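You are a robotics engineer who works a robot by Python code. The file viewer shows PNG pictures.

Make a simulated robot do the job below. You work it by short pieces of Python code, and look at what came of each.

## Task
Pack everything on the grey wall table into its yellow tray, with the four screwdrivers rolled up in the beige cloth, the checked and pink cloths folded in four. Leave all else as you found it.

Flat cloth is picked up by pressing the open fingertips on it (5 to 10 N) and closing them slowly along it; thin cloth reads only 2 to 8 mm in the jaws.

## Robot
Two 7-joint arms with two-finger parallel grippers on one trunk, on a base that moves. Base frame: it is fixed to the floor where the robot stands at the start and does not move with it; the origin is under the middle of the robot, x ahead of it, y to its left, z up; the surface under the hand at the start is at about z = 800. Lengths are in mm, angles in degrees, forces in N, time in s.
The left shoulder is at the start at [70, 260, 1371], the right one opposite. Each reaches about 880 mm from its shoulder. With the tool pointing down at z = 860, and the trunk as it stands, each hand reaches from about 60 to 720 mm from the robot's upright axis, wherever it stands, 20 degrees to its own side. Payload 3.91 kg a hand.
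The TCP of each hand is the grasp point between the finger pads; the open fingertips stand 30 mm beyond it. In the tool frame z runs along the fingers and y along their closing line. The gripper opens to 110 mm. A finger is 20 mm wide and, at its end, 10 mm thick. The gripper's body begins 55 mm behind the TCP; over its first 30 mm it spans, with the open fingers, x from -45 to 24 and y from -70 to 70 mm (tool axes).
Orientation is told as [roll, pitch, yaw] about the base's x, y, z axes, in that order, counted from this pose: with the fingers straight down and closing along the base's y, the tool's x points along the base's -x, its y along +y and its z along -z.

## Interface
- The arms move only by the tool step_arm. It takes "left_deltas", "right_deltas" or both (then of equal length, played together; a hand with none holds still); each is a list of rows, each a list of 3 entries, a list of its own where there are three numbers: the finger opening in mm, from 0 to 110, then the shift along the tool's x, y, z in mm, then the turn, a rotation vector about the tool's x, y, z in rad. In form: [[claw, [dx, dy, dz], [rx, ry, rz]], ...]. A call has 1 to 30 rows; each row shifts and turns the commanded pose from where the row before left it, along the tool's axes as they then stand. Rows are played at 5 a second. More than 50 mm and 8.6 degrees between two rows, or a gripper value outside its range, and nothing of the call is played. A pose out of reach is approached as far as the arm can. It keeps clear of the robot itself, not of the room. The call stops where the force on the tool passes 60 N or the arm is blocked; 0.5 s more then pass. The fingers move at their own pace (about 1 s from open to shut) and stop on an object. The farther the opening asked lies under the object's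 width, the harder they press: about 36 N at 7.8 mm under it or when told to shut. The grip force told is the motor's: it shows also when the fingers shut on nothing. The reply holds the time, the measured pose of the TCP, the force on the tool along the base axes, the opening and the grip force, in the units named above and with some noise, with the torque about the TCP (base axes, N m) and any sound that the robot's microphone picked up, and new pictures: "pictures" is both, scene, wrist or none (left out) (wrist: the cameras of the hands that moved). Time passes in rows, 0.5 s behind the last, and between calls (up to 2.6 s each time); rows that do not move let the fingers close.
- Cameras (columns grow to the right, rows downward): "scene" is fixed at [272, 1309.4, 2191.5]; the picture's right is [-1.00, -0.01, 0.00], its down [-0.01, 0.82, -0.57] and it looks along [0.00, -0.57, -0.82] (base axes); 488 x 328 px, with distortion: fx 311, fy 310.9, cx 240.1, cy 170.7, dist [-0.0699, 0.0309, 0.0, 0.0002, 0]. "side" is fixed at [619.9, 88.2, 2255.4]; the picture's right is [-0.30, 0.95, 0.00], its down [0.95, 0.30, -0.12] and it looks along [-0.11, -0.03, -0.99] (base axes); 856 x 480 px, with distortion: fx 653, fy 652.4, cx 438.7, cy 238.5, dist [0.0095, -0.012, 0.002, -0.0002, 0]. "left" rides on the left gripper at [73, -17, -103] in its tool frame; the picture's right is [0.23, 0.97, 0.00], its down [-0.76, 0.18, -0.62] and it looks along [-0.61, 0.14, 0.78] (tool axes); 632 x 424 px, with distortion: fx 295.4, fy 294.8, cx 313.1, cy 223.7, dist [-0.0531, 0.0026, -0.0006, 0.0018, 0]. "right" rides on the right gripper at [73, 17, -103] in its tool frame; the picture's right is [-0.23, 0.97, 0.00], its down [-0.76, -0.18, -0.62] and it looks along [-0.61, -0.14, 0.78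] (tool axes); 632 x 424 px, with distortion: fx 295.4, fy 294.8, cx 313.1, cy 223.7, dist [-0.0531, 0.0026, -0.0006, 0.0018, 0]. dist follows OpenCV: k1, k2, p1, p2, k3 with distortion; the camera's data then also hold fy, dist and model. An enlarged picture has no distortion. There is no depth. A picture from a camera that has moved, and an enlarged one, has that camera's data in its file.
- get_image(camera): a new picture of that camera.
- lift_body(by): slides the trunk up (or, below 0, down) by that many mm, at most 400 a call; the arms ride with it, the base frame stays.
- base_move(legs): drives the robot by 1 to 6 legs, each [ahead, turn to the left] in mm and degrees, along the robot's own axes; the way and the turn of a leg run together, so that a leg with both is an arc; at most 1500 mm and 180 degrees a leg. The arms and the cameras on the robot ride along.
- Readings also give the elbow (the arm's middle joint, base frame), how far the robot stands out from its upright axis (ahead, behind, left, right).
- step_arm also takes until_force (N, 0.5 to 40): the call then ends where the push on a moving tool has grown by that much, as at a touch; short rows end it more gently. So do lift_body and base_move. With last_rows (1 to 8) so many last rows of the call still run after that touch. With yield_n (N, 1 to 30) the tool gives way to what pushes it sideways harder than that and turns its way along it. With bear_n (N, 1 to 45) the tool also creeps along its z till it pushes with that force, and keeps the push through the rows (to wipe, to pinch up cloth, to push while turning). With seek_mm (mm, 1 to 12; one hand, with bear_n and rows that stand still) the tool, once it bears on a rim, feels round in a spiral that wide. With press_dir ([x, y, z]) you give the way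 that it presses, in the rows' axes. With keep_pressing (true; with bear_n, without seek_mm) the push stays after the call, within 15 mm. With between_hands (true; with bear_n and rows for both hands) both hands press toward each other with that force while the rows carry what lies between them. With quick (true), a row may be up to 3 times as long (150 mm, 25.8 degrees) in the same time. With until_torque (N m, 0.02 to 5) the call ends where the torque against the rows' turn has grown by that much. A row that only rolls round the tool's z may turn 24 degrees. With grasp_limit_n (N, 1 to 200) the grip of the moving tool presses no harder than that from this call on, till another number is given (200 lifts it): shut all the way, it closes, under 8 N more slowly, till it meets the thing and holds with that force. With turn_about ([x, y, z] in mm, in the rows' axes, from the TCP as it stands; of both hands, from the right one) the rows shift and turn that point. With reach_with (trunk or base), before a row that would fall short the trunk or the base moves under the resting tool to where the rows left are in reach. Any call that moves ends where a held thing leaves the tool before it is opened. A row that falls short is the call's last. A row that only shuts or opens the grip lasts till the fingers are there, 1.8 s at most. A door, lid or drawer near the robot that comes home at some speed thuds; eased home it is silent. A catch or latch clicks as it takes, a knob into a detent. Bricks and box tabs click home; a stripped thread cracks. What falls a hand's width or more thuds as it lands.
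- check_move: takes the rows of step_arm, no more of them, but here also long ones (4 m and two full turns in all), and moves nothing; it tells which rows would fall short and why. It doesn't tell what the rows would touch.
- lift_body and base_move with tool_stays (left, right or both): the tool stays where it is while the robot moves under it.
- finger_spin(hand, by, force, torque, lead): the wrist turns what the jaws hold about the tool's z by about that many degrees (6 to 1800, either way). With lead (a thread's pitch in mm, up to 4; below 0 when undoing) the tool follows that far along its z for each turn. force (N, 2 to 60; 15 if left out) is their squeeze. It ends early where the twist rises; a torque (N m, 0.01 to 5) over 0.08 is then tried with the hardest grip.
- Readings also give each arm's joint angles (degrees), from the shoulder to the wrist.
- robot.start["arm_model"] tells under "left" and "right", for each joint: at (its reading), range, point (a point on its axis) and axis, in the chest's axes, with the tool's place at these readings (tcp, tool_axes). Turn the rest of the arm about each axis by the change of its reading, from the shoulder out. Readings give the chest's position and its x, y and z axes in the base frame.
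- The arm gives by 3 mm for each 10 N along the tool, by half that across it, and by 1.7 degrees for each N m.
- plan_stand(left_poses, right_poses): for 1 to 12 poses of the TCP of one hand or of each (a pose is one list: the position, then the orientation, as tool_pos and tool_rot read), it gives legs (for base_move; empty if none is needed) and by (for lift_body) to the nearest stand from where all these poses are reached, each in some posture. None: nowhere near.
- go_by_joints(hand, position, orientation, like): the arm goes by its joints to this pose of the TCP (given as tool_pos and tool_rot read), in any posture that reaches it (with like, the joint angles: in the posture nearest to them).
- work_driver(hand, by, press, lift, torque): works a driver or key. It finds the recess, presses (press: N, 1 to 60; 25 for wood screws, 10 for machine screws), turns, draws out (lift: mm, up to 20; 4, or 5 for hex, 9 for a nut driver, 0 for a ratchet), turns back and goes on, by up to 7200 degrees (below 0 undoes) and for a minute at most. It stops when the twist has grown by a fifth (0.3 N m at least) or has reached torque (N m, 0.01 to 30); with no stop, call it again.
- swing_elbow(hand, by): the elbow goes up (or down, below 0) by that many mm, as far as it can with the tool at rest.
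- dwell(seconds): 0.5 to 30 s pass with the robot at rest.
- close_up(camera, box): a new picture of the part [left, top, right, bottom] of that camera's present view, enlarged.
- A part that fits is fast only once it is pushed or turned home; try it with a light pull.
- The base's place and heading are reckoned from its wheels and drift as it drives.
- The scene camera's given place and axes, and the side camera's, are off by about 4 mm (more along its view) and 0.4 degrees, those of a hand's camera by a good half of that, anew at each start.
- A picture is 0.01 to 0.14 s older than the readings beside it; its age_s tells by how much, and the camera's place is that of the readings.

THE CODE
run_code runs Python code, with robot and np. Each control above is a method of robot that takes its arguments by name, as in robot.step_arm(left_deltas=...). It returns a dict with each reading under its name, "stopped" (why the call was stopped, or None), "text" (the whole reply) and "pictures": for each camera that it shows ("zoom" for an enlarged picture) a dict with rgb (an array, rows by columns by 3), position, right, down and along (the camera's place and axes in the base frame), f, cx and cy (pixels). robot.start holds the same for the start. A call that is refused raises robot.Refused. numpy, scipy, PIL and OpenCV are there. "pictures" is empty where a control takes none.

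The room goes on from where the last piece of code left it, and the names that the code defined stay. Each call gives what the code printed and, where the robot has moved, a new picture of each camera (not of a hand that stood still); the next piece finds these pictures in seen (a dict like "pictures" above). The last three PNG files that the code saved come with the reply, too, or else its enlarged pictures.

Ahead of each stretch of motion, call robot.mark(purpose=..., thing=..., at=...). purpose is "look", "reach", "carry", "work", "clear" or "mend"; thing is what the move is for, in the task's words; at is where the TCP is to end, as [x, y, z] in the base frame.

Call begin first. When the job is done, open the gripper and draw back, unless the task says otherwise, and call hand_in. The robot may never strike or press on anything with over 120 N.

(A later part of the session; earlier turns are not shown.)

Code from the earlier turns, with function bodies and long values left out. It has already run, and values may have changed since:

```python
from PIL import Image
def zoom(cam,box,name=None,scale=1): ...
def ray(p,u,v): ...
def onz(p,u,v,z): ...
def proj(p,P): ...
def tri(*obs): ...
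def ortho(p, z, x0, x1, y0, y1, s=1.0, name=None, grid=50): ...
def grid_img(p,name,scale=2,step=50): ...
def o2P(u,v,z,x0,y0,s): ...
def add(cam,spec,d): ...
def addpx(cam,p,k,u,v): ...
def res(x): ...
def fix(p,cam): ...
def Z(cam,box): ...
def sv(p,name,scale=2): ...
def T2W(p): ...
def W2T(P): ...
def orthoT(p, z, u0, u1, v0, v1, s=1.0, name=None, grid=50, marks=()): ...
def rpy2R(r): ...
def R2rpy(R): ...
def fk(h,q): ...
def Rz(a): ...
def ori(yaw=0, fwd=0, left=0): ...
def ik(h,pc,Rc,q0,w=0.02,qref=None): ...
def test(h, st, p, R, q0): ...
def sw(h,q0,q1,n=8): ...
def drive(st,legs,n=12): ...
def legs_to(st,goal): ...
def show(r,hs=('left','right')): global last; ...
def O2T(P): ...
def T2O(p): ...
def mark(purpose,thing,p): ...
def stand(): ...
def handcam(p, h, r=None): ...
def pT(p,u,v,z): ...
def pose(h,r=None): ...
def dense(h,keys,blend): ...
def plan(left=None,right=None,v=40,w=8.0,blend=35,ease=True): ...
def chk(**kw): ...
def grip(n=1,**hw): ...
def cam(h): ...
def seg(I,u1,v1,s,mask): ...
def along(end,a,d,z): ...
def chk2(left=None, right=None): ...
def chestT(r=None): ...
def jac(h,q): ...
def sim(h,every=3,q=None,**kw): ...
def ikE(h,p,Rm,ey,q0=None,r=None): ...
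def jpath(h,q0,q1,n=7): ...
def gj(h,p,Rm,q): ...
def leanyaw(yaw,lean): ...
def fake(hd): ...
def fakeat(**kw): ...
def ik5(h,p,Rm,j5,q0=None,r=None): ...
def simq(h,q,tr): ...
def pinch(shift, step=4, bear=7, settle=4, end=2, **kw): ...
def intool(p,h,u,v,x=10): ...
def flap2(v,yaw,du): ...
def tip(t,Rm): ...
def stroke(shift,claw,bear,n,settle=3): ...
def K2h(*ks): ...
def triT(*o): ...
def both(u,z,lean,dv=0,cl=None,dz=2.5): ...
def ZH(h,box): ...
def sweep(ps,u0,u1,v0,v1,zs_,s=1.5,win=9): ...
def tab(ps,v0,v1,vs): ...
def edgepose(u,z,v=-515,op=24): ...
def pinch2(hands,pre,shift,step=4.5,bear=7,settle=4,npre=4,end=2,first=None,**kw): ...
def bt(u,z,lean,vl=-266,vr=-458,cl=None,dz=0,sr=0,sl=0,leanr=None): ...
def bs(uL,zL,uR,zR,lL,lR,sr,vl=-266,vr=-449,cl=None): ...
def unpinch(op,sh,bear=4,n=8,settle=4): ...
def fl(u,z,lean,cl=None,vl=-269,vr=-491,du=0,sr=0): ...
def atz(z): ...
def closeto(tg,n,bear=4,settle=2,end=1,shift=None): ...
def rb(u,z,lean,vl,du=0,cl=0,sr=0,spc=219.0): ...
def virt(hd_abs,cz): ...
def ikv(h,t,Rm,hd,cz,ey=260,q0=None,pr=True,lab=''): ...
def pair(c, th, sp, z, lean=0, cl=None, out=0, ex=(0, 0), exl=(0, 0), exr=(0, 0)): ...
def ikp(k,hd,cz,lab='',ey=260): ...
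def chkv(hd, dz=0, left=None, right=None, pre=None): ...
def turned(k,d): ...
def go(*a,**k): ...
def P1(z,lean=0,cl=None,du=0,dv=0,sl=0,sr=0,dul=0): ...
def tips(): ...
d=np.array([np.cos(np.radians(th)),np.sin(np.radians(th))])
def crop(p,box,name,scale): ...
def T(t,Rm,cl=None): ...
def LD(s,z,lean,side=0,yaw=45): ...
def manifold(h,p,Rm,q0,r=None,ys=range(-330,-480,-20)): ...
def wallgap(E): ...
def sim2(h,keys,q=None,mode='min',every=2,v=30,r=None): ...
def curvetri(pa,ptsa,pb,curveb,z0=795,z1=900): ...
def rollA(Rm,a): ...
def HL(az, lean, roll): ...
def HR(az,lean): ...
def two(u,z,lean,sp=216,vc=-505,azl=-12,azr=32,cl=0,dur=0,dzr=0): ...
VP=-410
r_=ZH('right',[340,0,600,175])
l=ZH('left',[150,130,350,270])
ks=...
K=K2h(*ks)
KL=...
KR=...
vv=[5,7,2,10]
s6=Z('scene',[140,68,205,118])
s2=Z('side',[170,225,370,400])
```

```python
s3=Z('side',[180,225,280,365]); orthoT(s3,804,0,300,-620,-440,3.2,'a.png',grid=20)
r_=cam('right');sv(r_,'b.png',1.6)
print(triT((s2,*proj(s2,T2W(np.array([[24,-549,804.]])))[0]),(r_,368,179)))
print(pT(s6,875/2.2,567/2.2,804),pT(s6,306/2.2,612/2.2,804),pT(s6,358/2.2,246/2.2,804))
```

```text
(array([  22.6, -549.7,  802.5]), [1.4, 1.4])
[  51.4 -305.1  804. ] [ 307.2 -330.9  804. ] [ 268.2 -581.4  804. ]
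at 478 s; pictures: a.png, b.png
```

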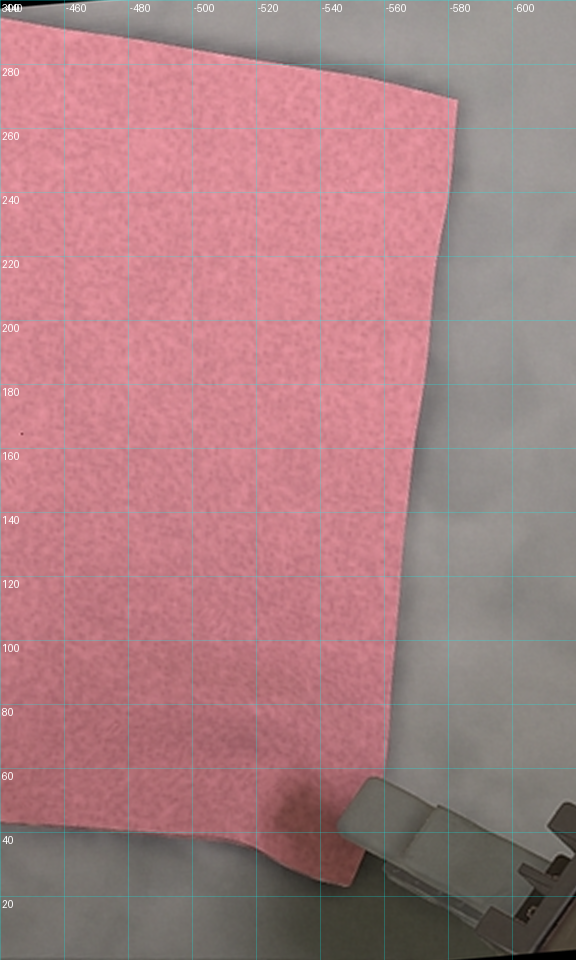

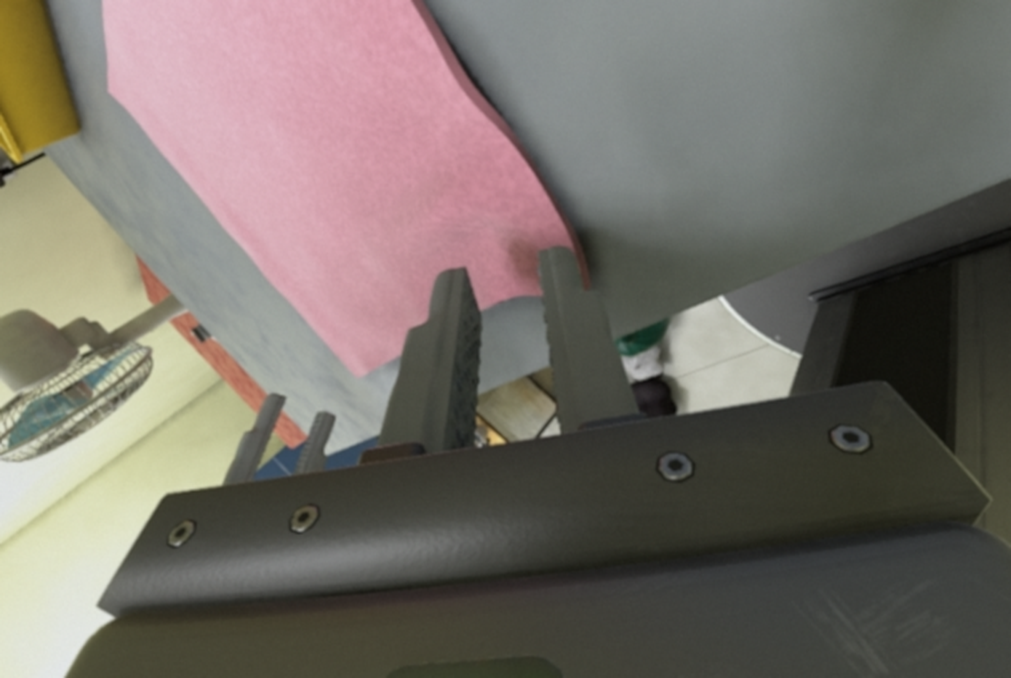

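```python
C0=np.array([163.5,-443.]);th0=-7.3;SP=195
k1=dict(left=T([115,-325,845],HL(-7,16,0),36),right=T([95,-548,845],HR(25,18),34))
ka=[k1,pair(C0,th0,SP,822,1,42),pair(C0,th0,SP,807,0,42)]
K=K2h(*ka);chk(**K,v=[35,30,8],blend=15)
th=42;C=np.array([182,-490.]);F=C-51*d
kb=[pair(C0,th0,SP,803,0,0),pair(C0+[12,0],th0,SP,845,10,0),pair(C0+[35,0],th0+4,SP,890,20,0),pair(C0+[70,5],th0+20,SP,928,28,0),pair(F+155*d,th-5,SP,926,28,0),pair(F+90*d,th,SP,896,28,0),pair(F,th,SP,812,30,0)]
K2=K2h(*(ka+kb));chk(**K2,v=40,blend=10)
q=sim2('right',K2['right'],every=3);q=sim2('left',K2['left'],every=3)
```

```text
rows 12
every row is in reach
rows 25
left hand would fall short: row 19 (row 19: the arm would meet the robot's body; short by 2.0 mm and 4.0 degrees; another posture of the arm reaches the last pose; with reach_with the robot looks for a place from which the rows are in reach)
0 [  43. -550.  834.] [-12.  25. -46. 111. -15. -47. -79.] elb [-221. -891. 1076.] gap 95 wr [ -65. -725. 1023.]
3 [  73. -549.  840.] [-10.  17. -46. 111.  -3. -66. -77.] elb [-210. -839. 1058.] gap 146 wr [ -50. -670. 1036.]
6 [ 108. -547.  838.] [ -1.  10. -52. 104.  16. -84. -73.] elb [-153. -792. 1047.] gap 186 wr [  -5. -610. 1042.]
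9 [ 140. -542.  825.] [  4.  -0. -45.  92.  22. -92. -66.] elb [-116. -730. 1049.] gap 243 wr [  55. -571. 1038.]
12 [ 152. -540.  809.] [  6.  -4. -41.  85.  23. -91. -66.] elb [-104. -708. 1053.] gap 265 wr [  77. -561. 1027.]
15 [ 195. -540.  887.] [ 16.   9. -64. 100.  29. -91. -52.] elb [ -48. -786. 1066.] gap 179 wr [  62. -580. 1072.]
18 [ 268. -525.  926.] [ 12.   2. -43. 100.  12. -81. -78.] elb [ -66. -747. 1058.] gap 220 wr [ 106. -593. 1096.]
21 [ 300. -515.  913.] [   9.  -12.  -14.   91.  -14.  -77. -103.] elb [ -75. -667. 1066.] gap 301 wr [ 152. -614. 1087.]
24 [ 248. -562.  861.] [  -0.  -12.   -3.   94.  -23.  -71. -109.] elb [-135. -673. 1054.] gap 303 wr [  99. -664. 1042.]
27 [ 209. -597.  812.] [  -6.  -10.    3.   92.  -28.  -62. -111.] elb [-172. -687. 1050.] gap 293 wr [  56. -701. 1002.]
0 [  60. -308.  848.] [-13.  30. -61. 119.  51. -62. -82.] elb [-209.  -64. 1089.] gap 920 wr [-117. -274. 1043.]
3 [ 124. -328.  840.] [-11.  13. -30. 112.  10. -83. -73.] elb [-195. -162. 1054.] gap 821 wr [ 1.000e+00 -2.900e+02  1.045e+03]
6 [ 176. -346.  807.] [  1.  -0. -19.  91.   5. -92. -81.] elb [-116. -242. 1047.] gap 731 wr [ 101. -325. 1024.]
9 [ 191. -346.  852.] [ -2.   5. -24. 104.   7. -89. -77.] elb [-134. -211. 1046.] gap 765 wr [  75. -315. 1054.]
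12 [ 210. -344.  917.] [ 14.  26. -60. 115.  19. -91. -37.] elb [ -43.  -96. 1087.] gap 869 wr [  65. -303. 1093.]
15 [ 202. -344.  926.] [  27.   25.  -77.  113.   22. -104.   -5.] elb [  24. -104. 1112.] gap 853 wr [  78. -332. 1100.]
18 [ 151. -387.  895.] [  29.   18.  -88.  107.   22. -110.   15.] elb [  32. -152. 1101.] gap 805 wr [  48. -384. 1075.]
21 [ 101. -431.  840.] [  27.   10.  -98.   96.   21. -106.   26.] elb [  18. -201. 1085.] gap 757 wr [   5. -428. 1029.]
23 [  79. -452.  812.] [  25.    6. -101.   89.   21. -103.   29.] elb [   5. -227. 1078.] gap 732 wr [ -17. -449. 1005.]
at 478 s; pictures: scene, side
```

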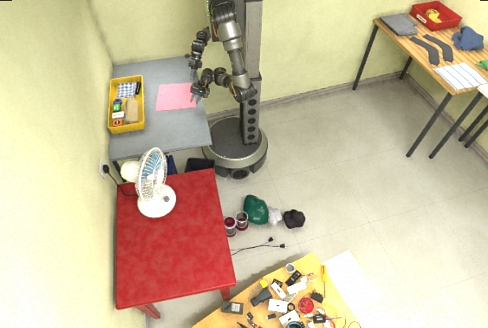

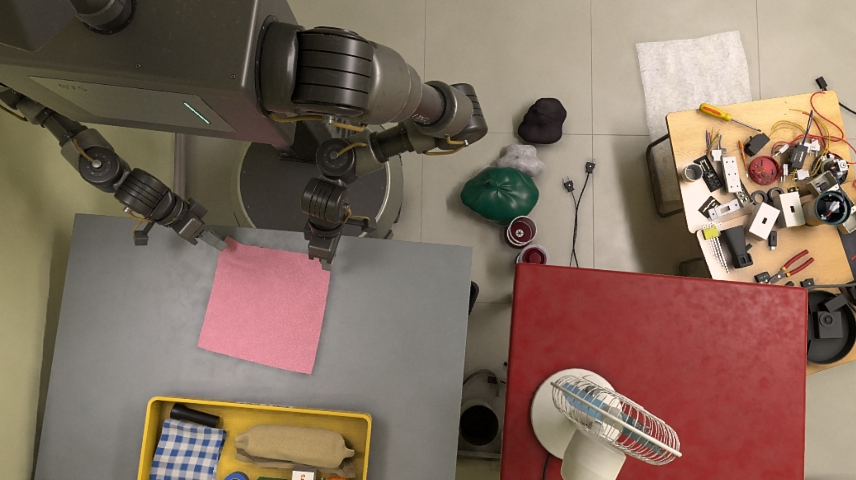

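```python
mark('reach','pink cloth',[C0[0],C0[1],835])
go(**K,v=[35,30,8],blend=15)
assert abs(pose('left')[0][2]-837)<2.5 and abs(pose('right')[0][2]-837)<2.5
mark('work','pink cloth',[C0[0],C0[1],833])
pinch({'left':(0,0,0),'right':(0,0,0)},step=4.5,bear=7,end=3)
a=ZH('left',[170,70,490,310]);b=ZH('right',[170,70,490,310])
sv(a,'a.png',1.1);sv(b,'c.png',1.1)
s2=Z('side',[170,225,370,400]); orthoT(s2,804,0,360,-620,-230,2.4,'b.png')
```

```text
t 481.0 stopped None base [345.0, -418.3, 10.8] chestz 1424.7
  left T [ 176.2 -345.8  837.2] rot [-0.1, 0.1, -84.5] F [0.4, 0.4, 0.3] w 43.2 g 0.0 elb [-115. -242. 1047.] q [  1.   0. -20.  91.  10. -92. -85.]
  right T [ 150.8 -539.7  836.9] rot [0.1, -0.2, 95.3] F [0.0, 0.3, 0.0] w 41.1 g 0.0 elb [-107. -707. 1052.] q [  5.  -4. -39.  85.  19. -91. -64.]
  > left joints allow a turn about the tool's z of: [160.0, -320.0]
  > right joints allow a turn about the tool's z of: [70.0, -270.0]
  > stops so far: 1
  rows 12 err {'left': array([0.3, 0.5, 0.2]), 'right': array([-0.3,  0. , -0.1])}
t 486.8 stopped None base [345.0, -418.3, 10.8] chestz 1424.7
  left T [ 176.  -346.4  833.3] rot [-0.1, 0.2, -84.7] F [-0.3, 1.0, 7.2] w 4.1 g 36.0 elb [-114. -243. 1047.] q [  1.   0. -20.  90.  10. -92. -85.]
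  right T [ 150.5 -539.4  833.9] rot [0.0, -0.3, 95.3] F [-0.4, 0.5, 9.5] w 4.4 g 35.6 elb [-108. -706. 1052.] q [  5.  -4. -39.  84.  19. -90. -64.]
  > left joints allow a turn about the tool's z of: [170.0, -160.0]
  > right joints allow a turn about the tool's z of: [60.0, -270.0]
  > stops so far: 1
at 487 s; pictures: scene, right, left, side, a.png, c.png, b.png
```

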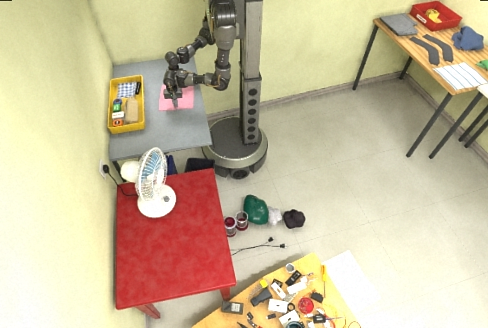

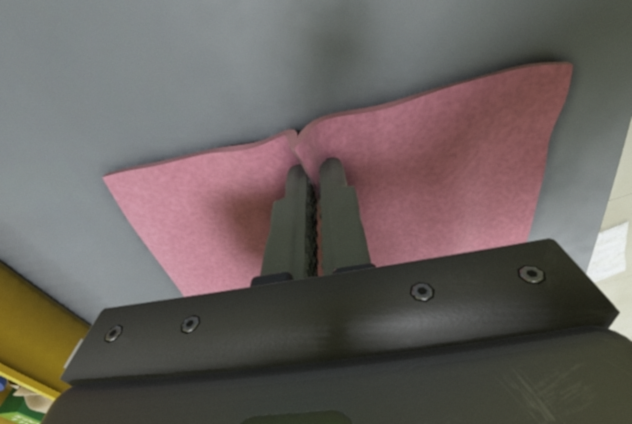

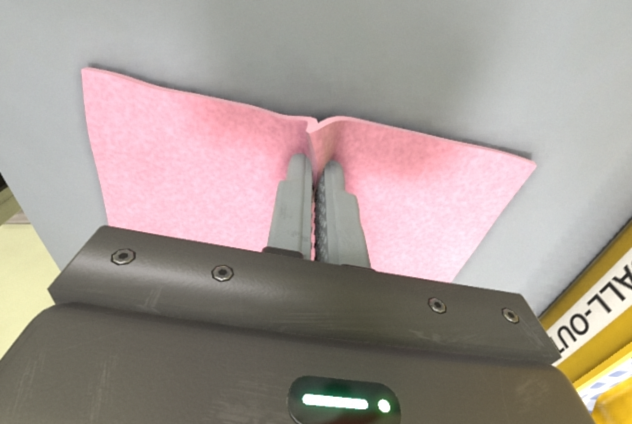

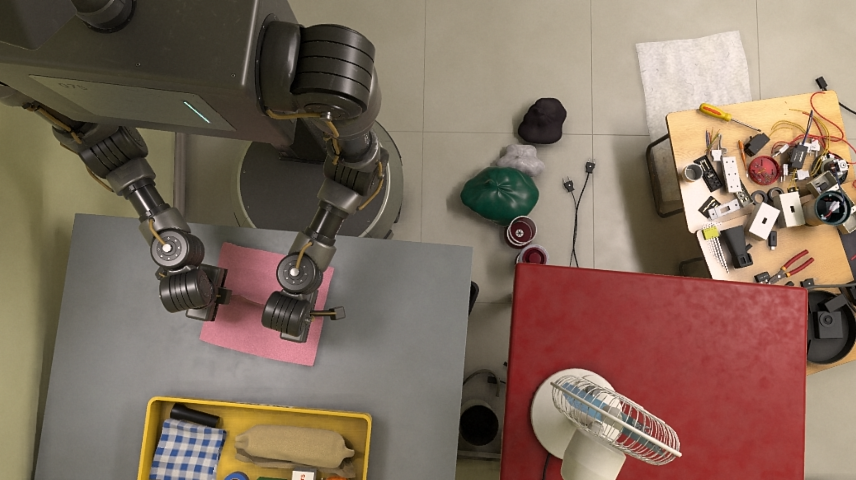

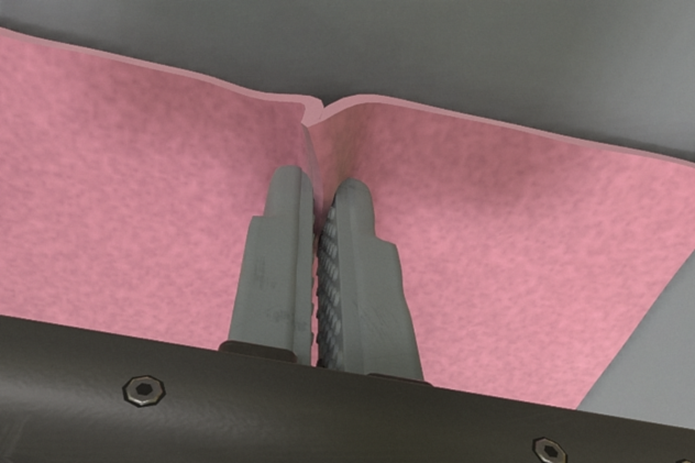

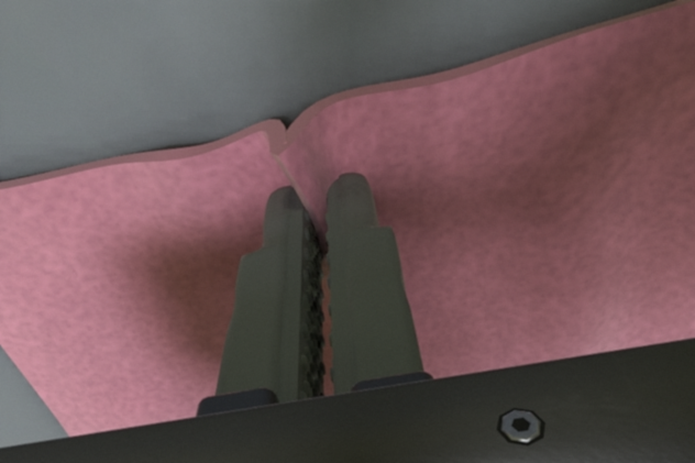

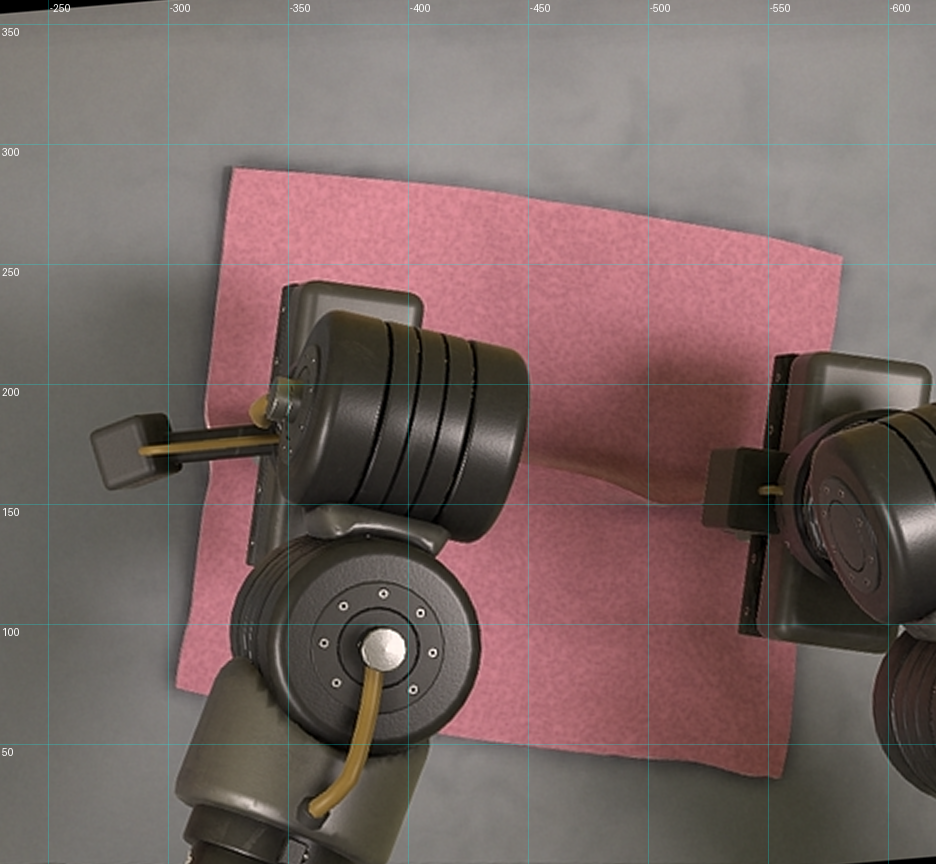

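```python
tl,tr_=tips();C0=((tl+tr_)/2)[:2];SP=np.linalg.norm((tl-tr_)[:2])-1.0;print(C0,SP)
th=42;C=np.array([184,-515.]);F=C-49*d
def lift1(lean=28):
    return [pair(C0,th0,SP,814,1,0),pair(C0+[12,0],th0,SP,848,10,0),pair(C0+[35,0],th0+3,SP,892,20,0),pair(C0+[72,3],th0+18,SP,928,lean,0),pair(F+152*d,th-6,SP,926,lean+2,0)]
def lay1(lean=30):
    return [pair(F+140*d,th-3,SP,913,lean,0),pair(F+88*d,th,SP,893,lean,0),pair(F+5*d,th,SP,815,30,0),pair(F,th,SP,812,30,0)]
vv=[5,14,20,22,20]
chk(**K2h(*lift1()),v=vv,w=6);chk(**K2h(*(lift1()+lay1())),v=vv+[14,14,16,8],w=6)
```

```text
[ 163.20169782 -442.78392278] 193.63562662343764
rows 16
every row is in reach
rows 30
every row is in reach
at 487 s; pictures: scene, side
```

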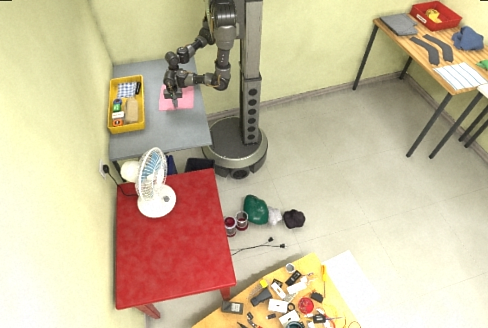

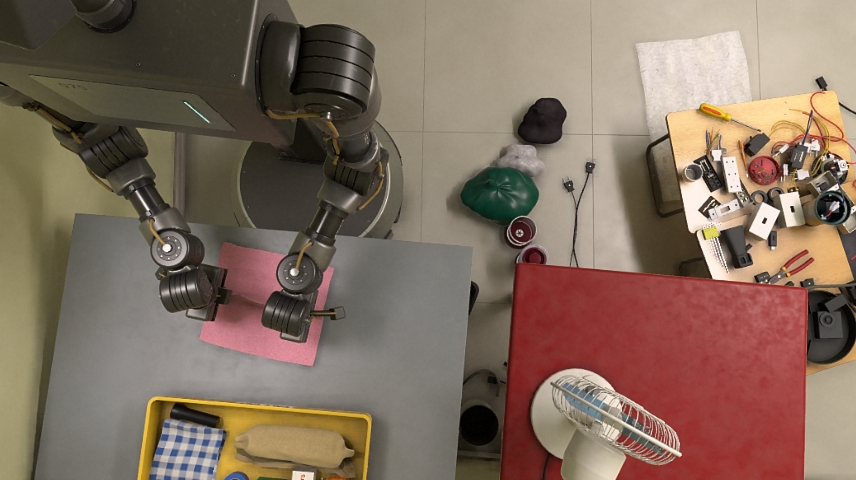

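```python
ks=lift1();ks[-2]=pair(C0+[72,3],th0+18,SP,932,28,0);ks[-1]=pair(F+152*d,th-6,SP,930,30,0)
mark('work','pink cloth',[248,-455,955])
go(**K2h(*ks),v=vv,w=6,tail=[0,0,0])
a=ZH('left',[130,0,530,300]);b=ZH('right',[130,0,530,300])
W=Image.new('RGB',(1270,424));W.paste(Image.fromarray(a['rgb']),(0,0));W.paste(Image.fromarray(b['rgb']),(638,0));W.save('a.png')
s=Z('scene',[130,62,200,118]); sv(s,'c.png',2.2)
s2=Z('side',[160,280,330,410]); sv(s2,'b.png',1.3)
```

```text
t 492.1 stopped None base [345.0, -418.3, 10.8] chestz 1423.9
  left T [ 191.7 -376.   953.7] rot [30.1, 0.0, -41.2] F [-0.5, 0.7, 0.2] w 4.1 g 35.8 elb [ -15. -157. 1077.] q [  18.   16.  -56.  109.  -20. -109.   21.]
  right T [ 306.3 -533.1  951.8] rot [-29.8, 0.0, 138.5] F [-0.2, 0.4, -0.4] w 4.1 g 36.4 elb [ -43. -706. 1067.] q [ 14.  -6. -16.  90. -34. -75. -76.]
  > left joints allow a turn about the tool's z of: [0.0, -170.0]
  > right joints allow a turn about the tool's z of: [10.0, -220.0]
  > stops so far: 1
  rows 19 err {'left': array([ 0.2,  0.6, -2.3]), 'right': array([ 0.9,  0.2, -4.2])}
at 493 s; pictures: scene, right, left, side, a.png, c.png, b.png
```

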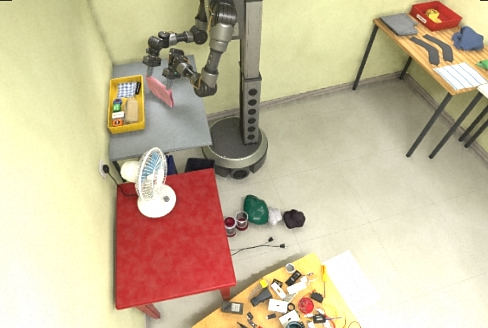

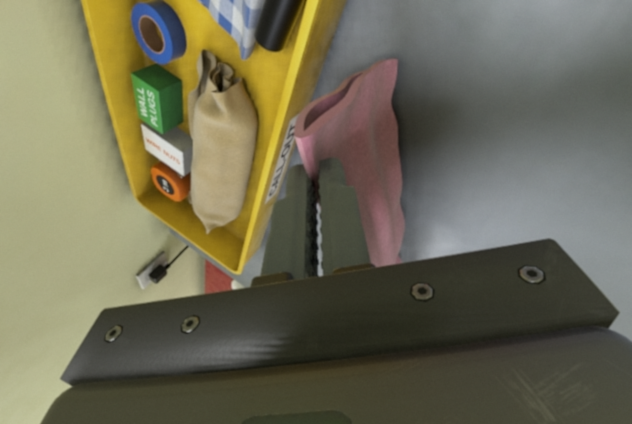

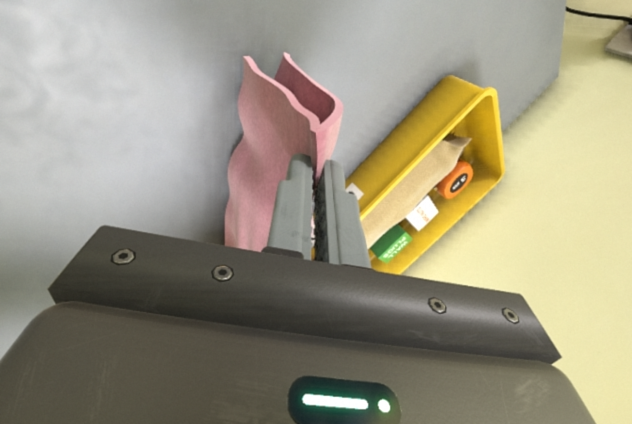

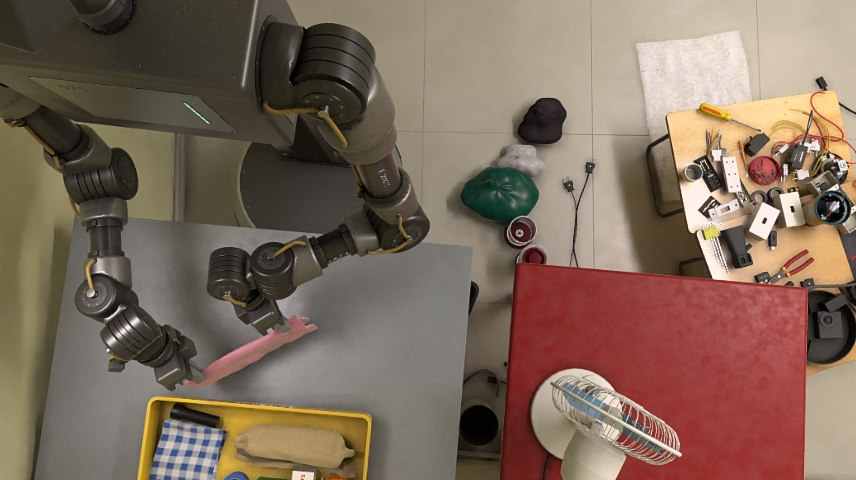

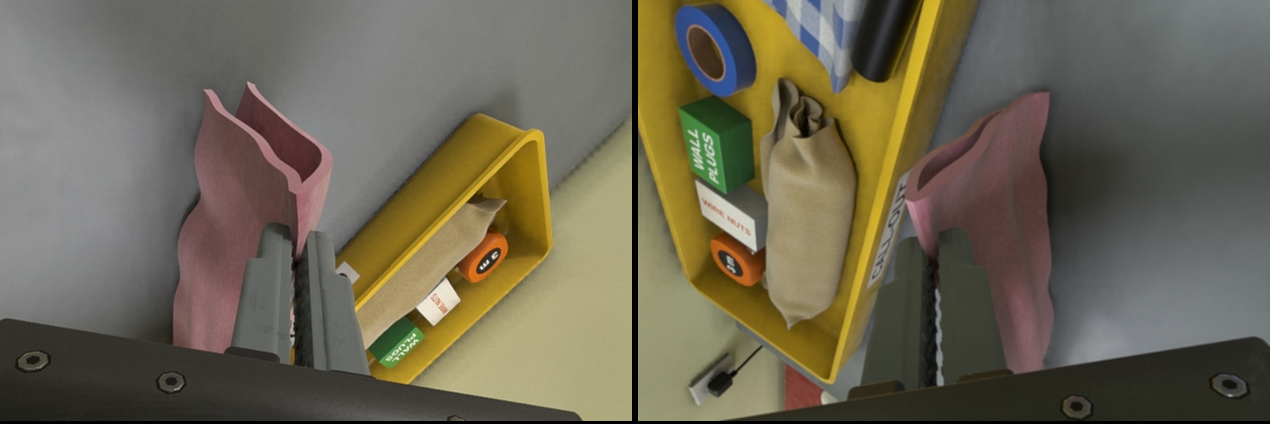

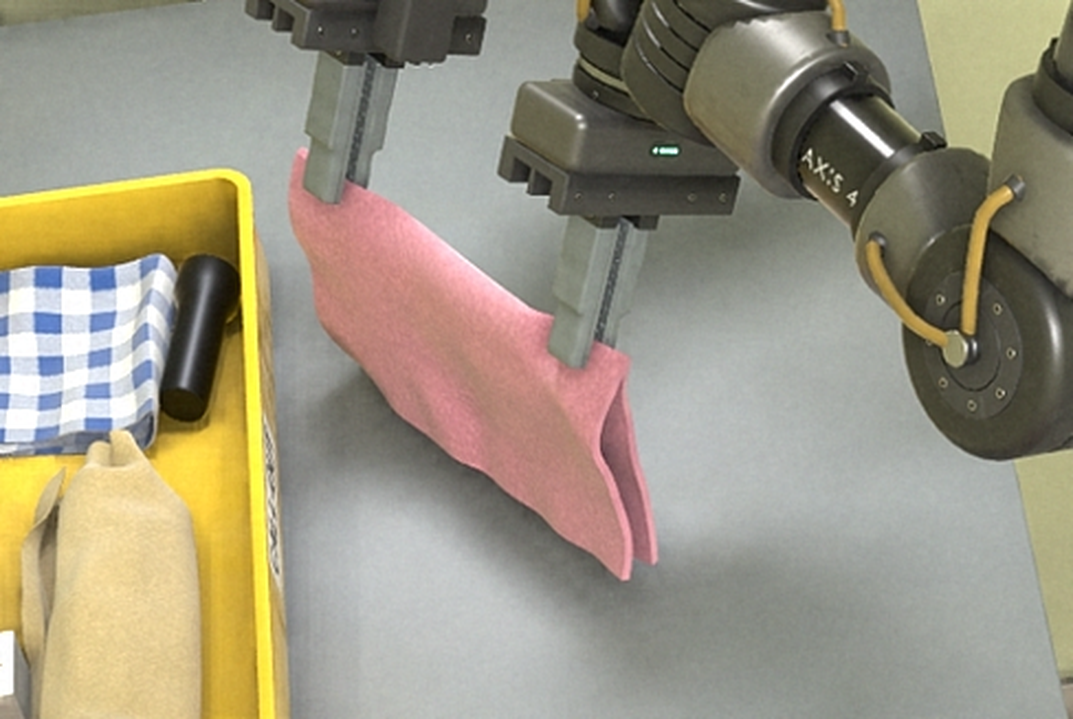

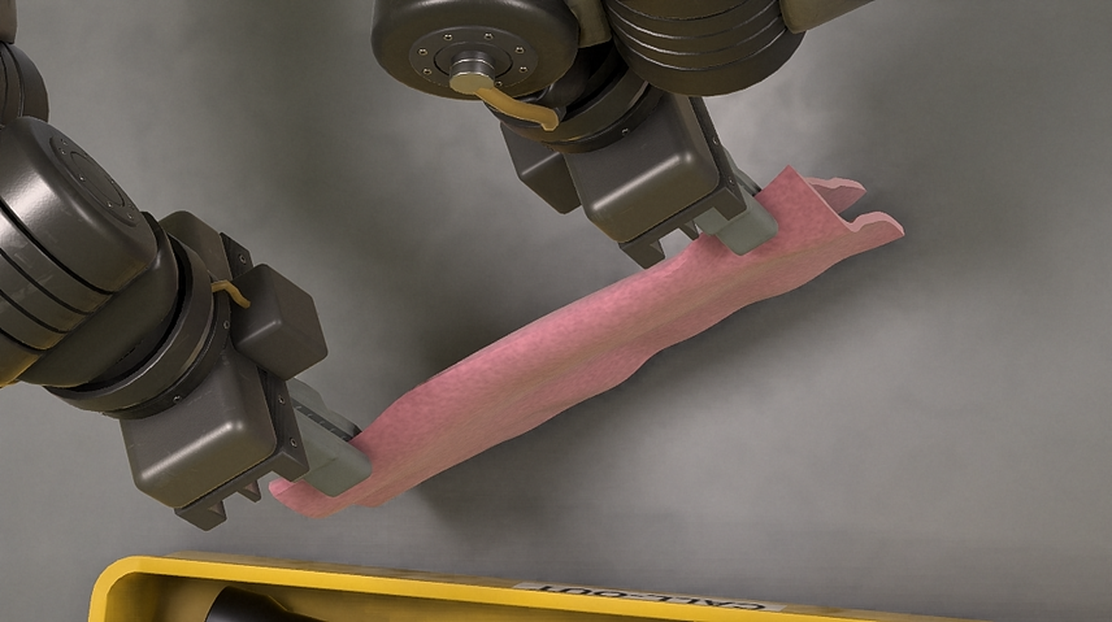

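```python
print(triT((s,655/2.2,563/2.2),(s2,865/1.3,189/1.3)),triT((s,626/2.2,580/2.2),(s2,903/1.3,233/1.3)))
K=K2h(*lay1());vv=[12,14,16,8]
txt=robot.check_move(**{h+'_deltas':r for h,r in plan(**K,v=vv,blend=15)[0].items()})['text'];print(txt);assert 'every row' in txt
mark('work','pink cloth',[F[0]-11,F[1]-10,838])
go(**K,v=vv,blend=15,tail=[0])
s=Z('scene',[140,58,210,115]); sv(s,'c.png',2.2)
s2=Z('side',[130,230,330,390]); orthoT(s2,806,20,360,-690,-330,2.5,'b.png')
a=ZH('left',[230,40,530,260]);b=ZH('right',[100,40,400,260])
W=Image.new('RGB',(1270,424));W.paste(Image.fromarray(a['rgb']),(0,0));W.paste(Image.fromarray(b['rgb']),(638,0));W.save('a.png')
```

```text
(array([ 190.1, -343.3,  811.5]), [0.3, 0.3]) (array([ 206.3, -322.1,  822.1]), [1.9, 1.9])
every row is in reach
t 497.3 stopped None base [345.0, -418.3, 10.8] chestz 1424.4
  left T [  71.5 -486.1  838.7] rot [29.9, 0.0, -35.3] F [-0.2, 0.7, 0.9] w 4.1 g 35.7 elb [ -17. -248. 1069.] q [  20.    3.  -85.   85.  -17. -103.   53.]
  right T [ 201.6 -630.6  838.7] rot [-30.0, 0.1, 144.8] F [0.1, 0.9, 0.8] w 4.1 g 36.9 elb [-154. -773. 1046.] q [ -3.   4.  -8.  92. -38. -57. -87.]
  > left joints allow a turn about the tool's z of: [50.0, -180.0]
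  > right joints allow a turn about the tool's z of: [40.0, -180.0]
  > stops so far: 1
  rows 17 err {'left': array([-0.1, -0.2,  0.7]), 'right': array([ 0.4, -0.8,  0.7])}
at 497 s; pictures: scene, right, left, side, c.png, b.png, a.png
```

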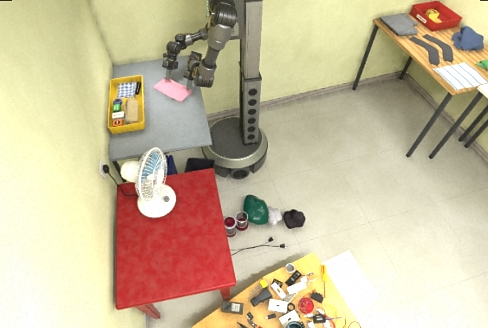

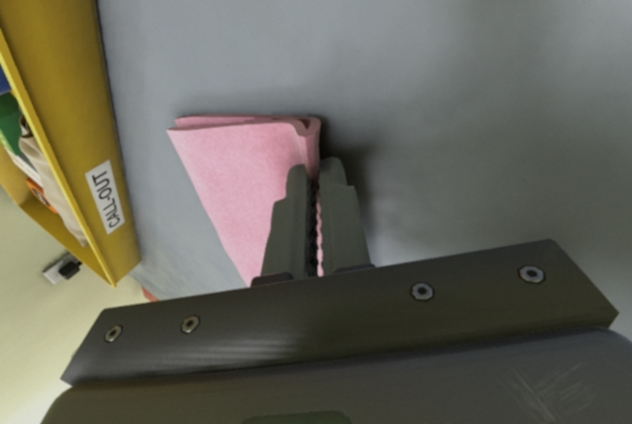

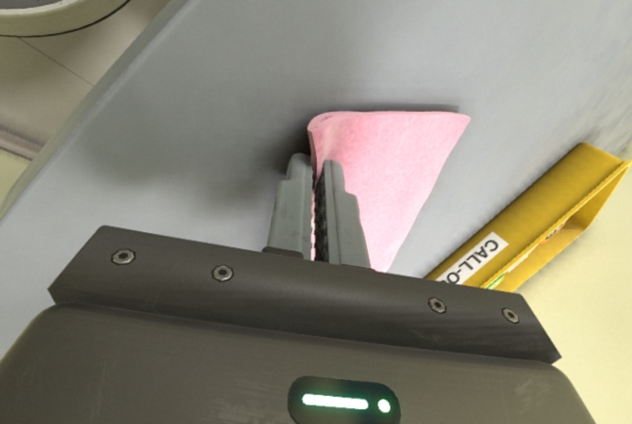

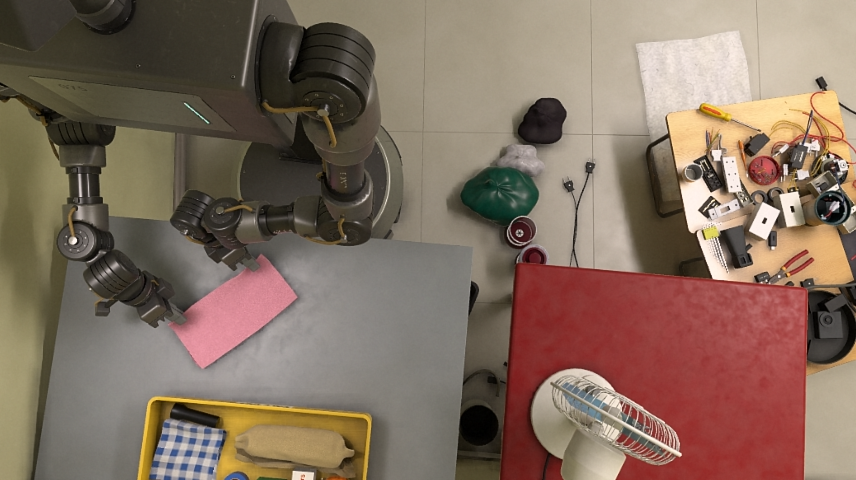

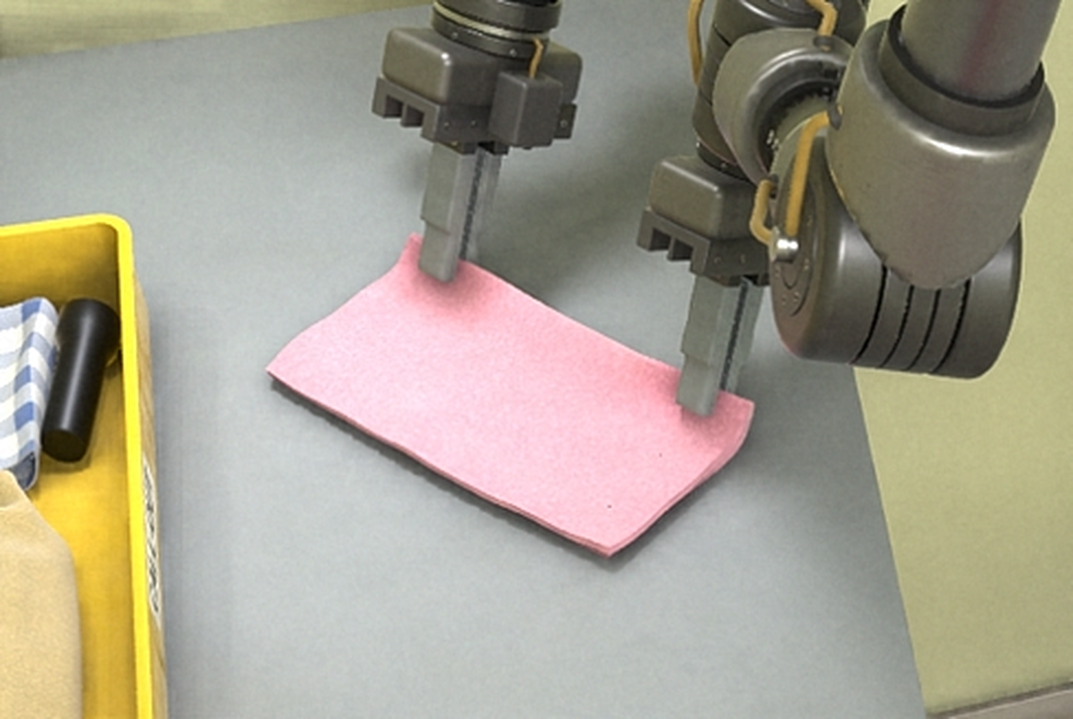

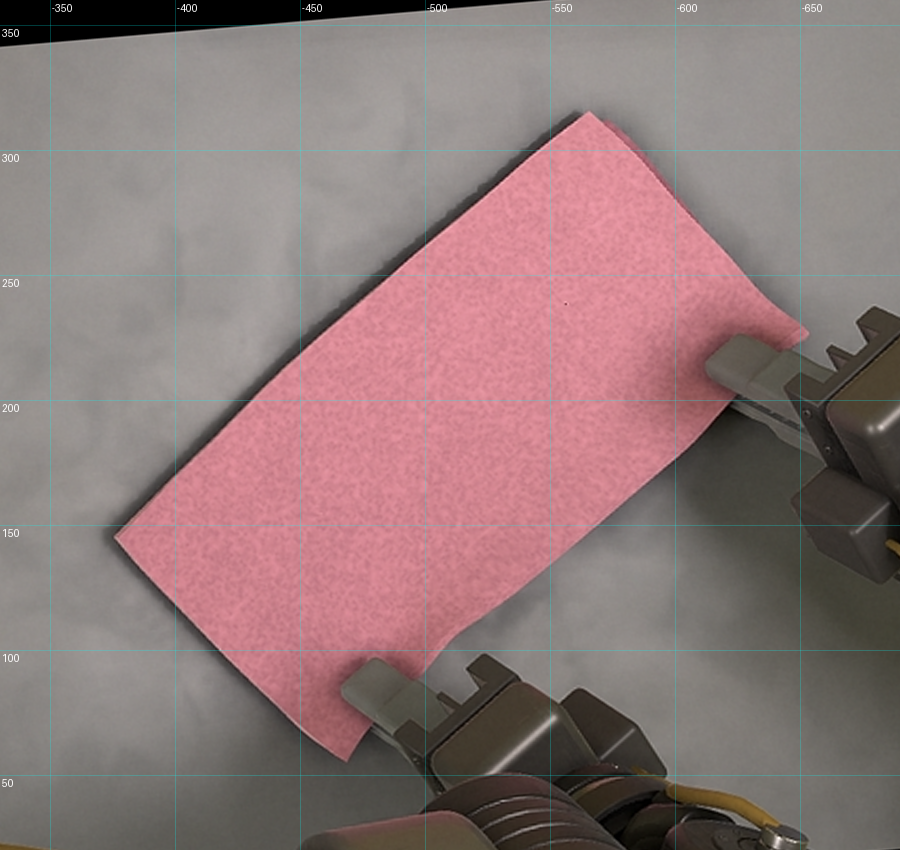

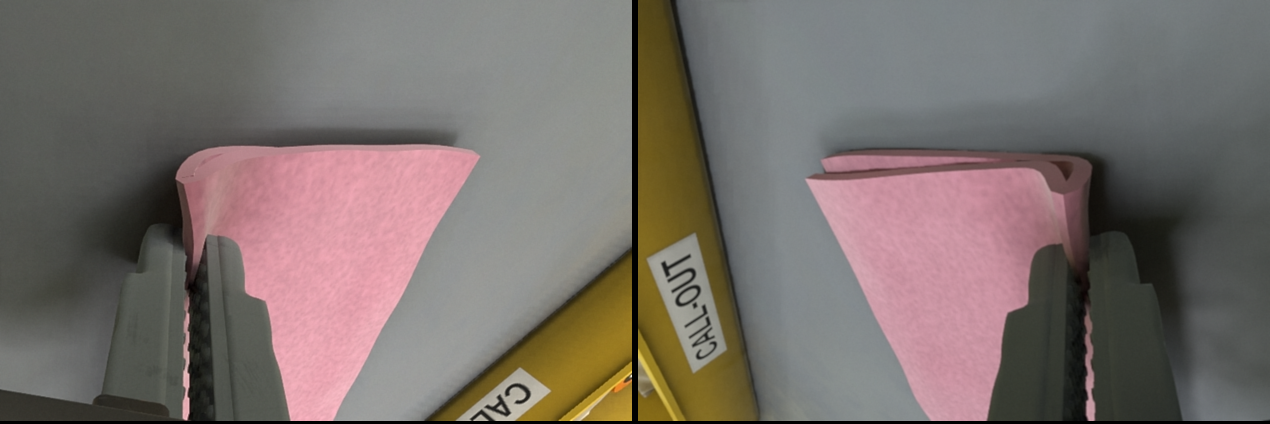

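```python
ks=[pair(F-2*d,th,SP,813.5,30,12),pair(F-6*d,th,SP,815,30,20),pair(F-26*d,th,SP,816,30,20),pair(F-30*d,th,SP,843,28,26)]
K=K2h(*ks);vv=[2,3,9,14]
txt=robot.check_move(**{h+'_deltas':r for h,r in plan(**K,v=vv,blend=6)[0].items()})['text'];print(txt);assert 'every row' in txt
mark('clear','pink cloth',[F[0]-33,F[1]-30,869])
go(**K,v=vv,blend=6)
s=Z('scene',[140,58,210,115]); sv(s,'c.png',2.2)
s2=Z('side',[130,230,330,390]); orthoT(s2,807,20,360,-690,-330,2.5,'b.png')
```

```text
every row is in reach
t 499.4 stopped None base [345.0, -418.3, 10.8] chestz 1424.0
  left T [  49.8 -505.2  868.5] rot [28.0, -0.1, -35.4] F [-0.4, 0.5, 0.2] w 24.5 g 0.0 elb [ -31. -257. 1064.] q [  18.    1.  -83.   91.  -17. -109.   51.]
  right T [ 179.2 -649.3  868.4] rot [-28.0, -0.2, 144.6] F [0.0, 0.1, -0.6] w 25.2 g 0.1 elb [-167. -770. 1045.] q [ -5.   3.  -1. 100. -54. -63. -77.]
  > left joints allow a turn about the tool's z of: [30.0, -170.0]
  > right joints allow a turn about the tool's z of: [40.0, -180.0]
  > stops so far: 1
  rows 8 err {'left': array([-0.2,  0.1, -1. ]), 'right': array([-0.4, -0.1, -1.1])}
at 499 s; pictures: scene, right, left, side, c.png, b.png
```

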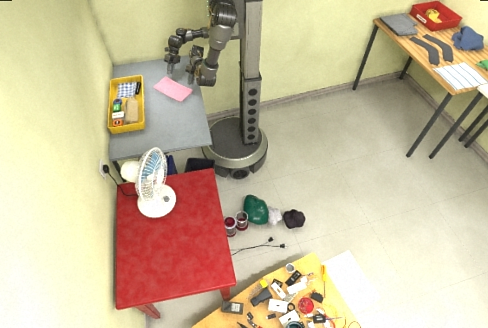

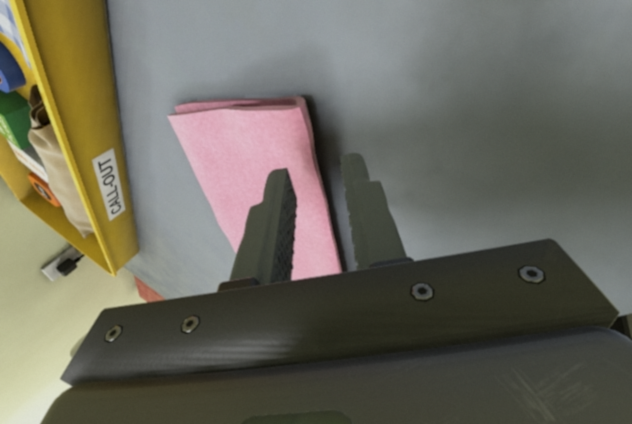

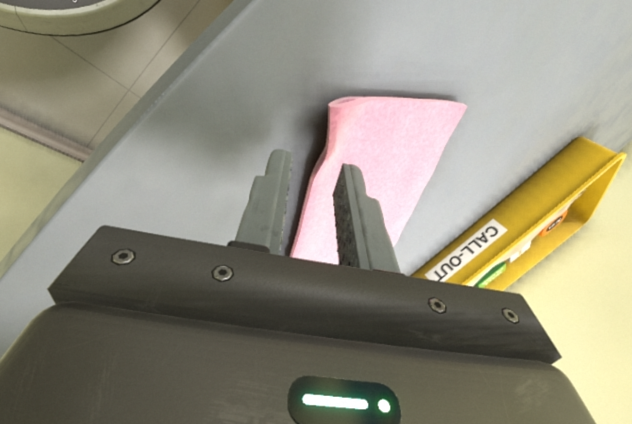

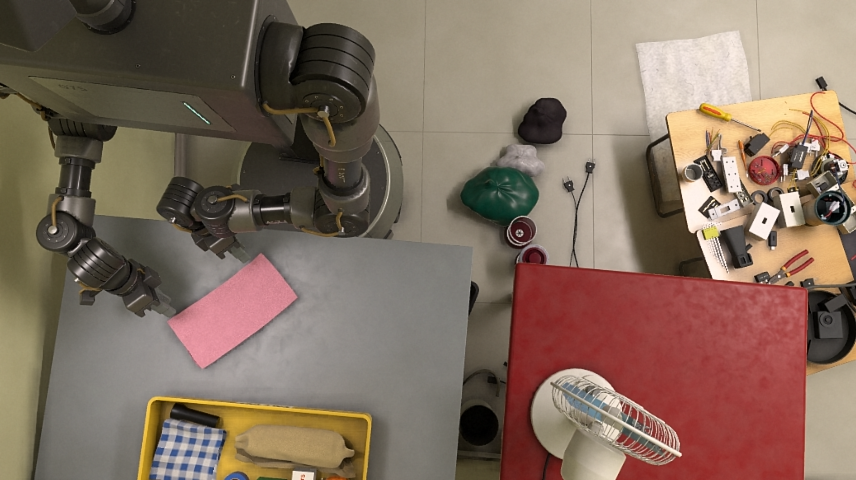

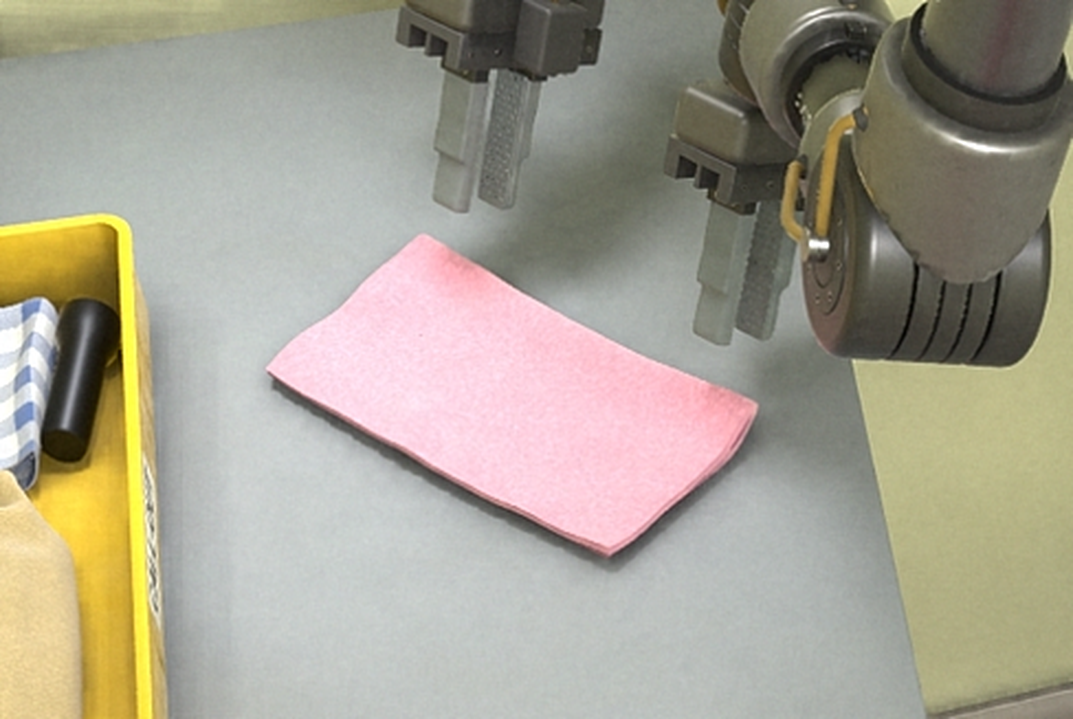

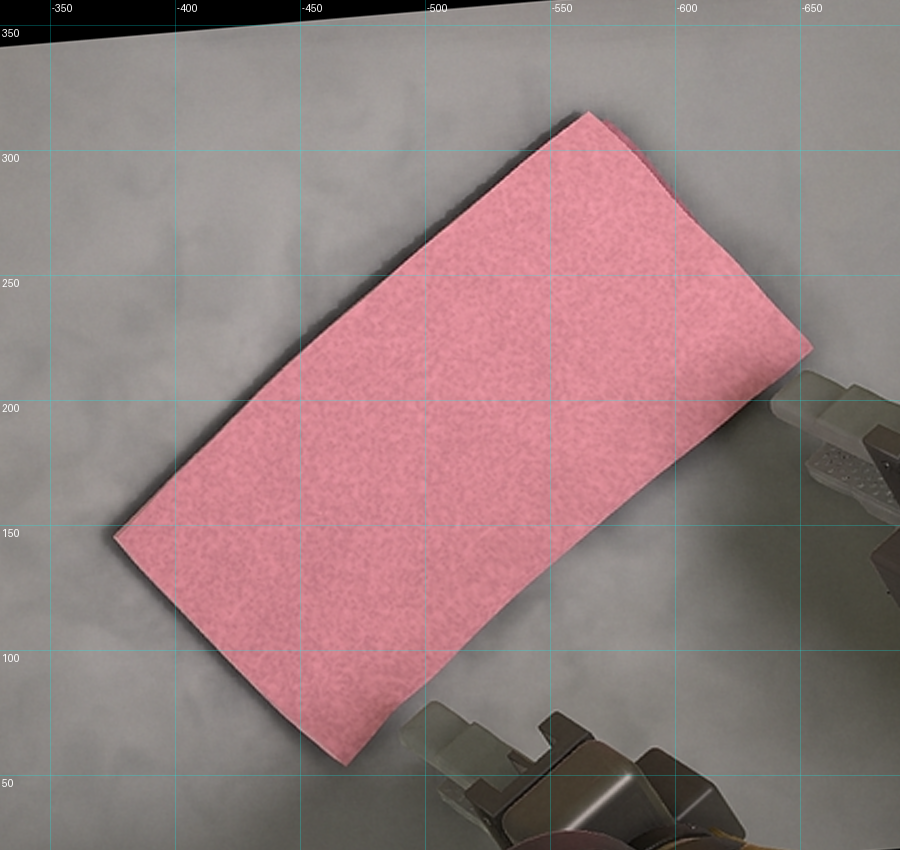

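```python
C2=np.array([187.2,-511.8]);th2=-46.2;SP2=112.5
ks=[pair((150,-545),10,156,850,14,36),pair((178,-519),-31,127,840,4,52),pair(C2,th2,SP2,824,0,56),pair(C2,th2,SP2,811,0,56)]
K=K2h(*ks);vv=[40,35,15,7]
txt=robot.check_move(**{h+'_deltas':r for h,r in plan(**K,v=vv,blend=20)[0].items()})['text'];print(txt);assert 'every row' in txt
mark('reach','pink cloth',[C2[0],C2[1],837])
go(**K,v=vv,blend=20)
a=cam('left');b=cam('right')
s=Z('scene',[145,65,200,110]); sv(s,'c.png',2.0)
```

```text
every row is in reach
t 502.8 stopped None base [345.0, -418.3, 10.8] chestz 1424.0
  left T [ 227.7 -472.   841.4] rot [0.0, 0.2, -123.2] F [0.5, 0.4, 0.2] w 55.4 g 0.0 elb [  21. -286. 1089.] q [ 23.  -5. -28.  63. -56. -82. -50.]
  right T [ 146.8 -550.4  841.4] rot [-0.2, 0.2, 56.7] F [0.0, 0.3, -0.1] w 55.4 g 0.0 elb [-113. -719. 1050.] q [  4.  -2. -37.  88.   8. -93. -17.]
  > left joints allow a turn about the tool's z of: [170.0, -90.0]
  > right joints allow a turn about the tool's z of: [130.0, -230.0]
  > stops so far: 1
  rows 15 err {'left': array([-0.1,  0.8,  0.4]), 'right': array([0.2, 0.4, 0.4])}
at 503 s; pictures: scene, right, left, side, c.png
```

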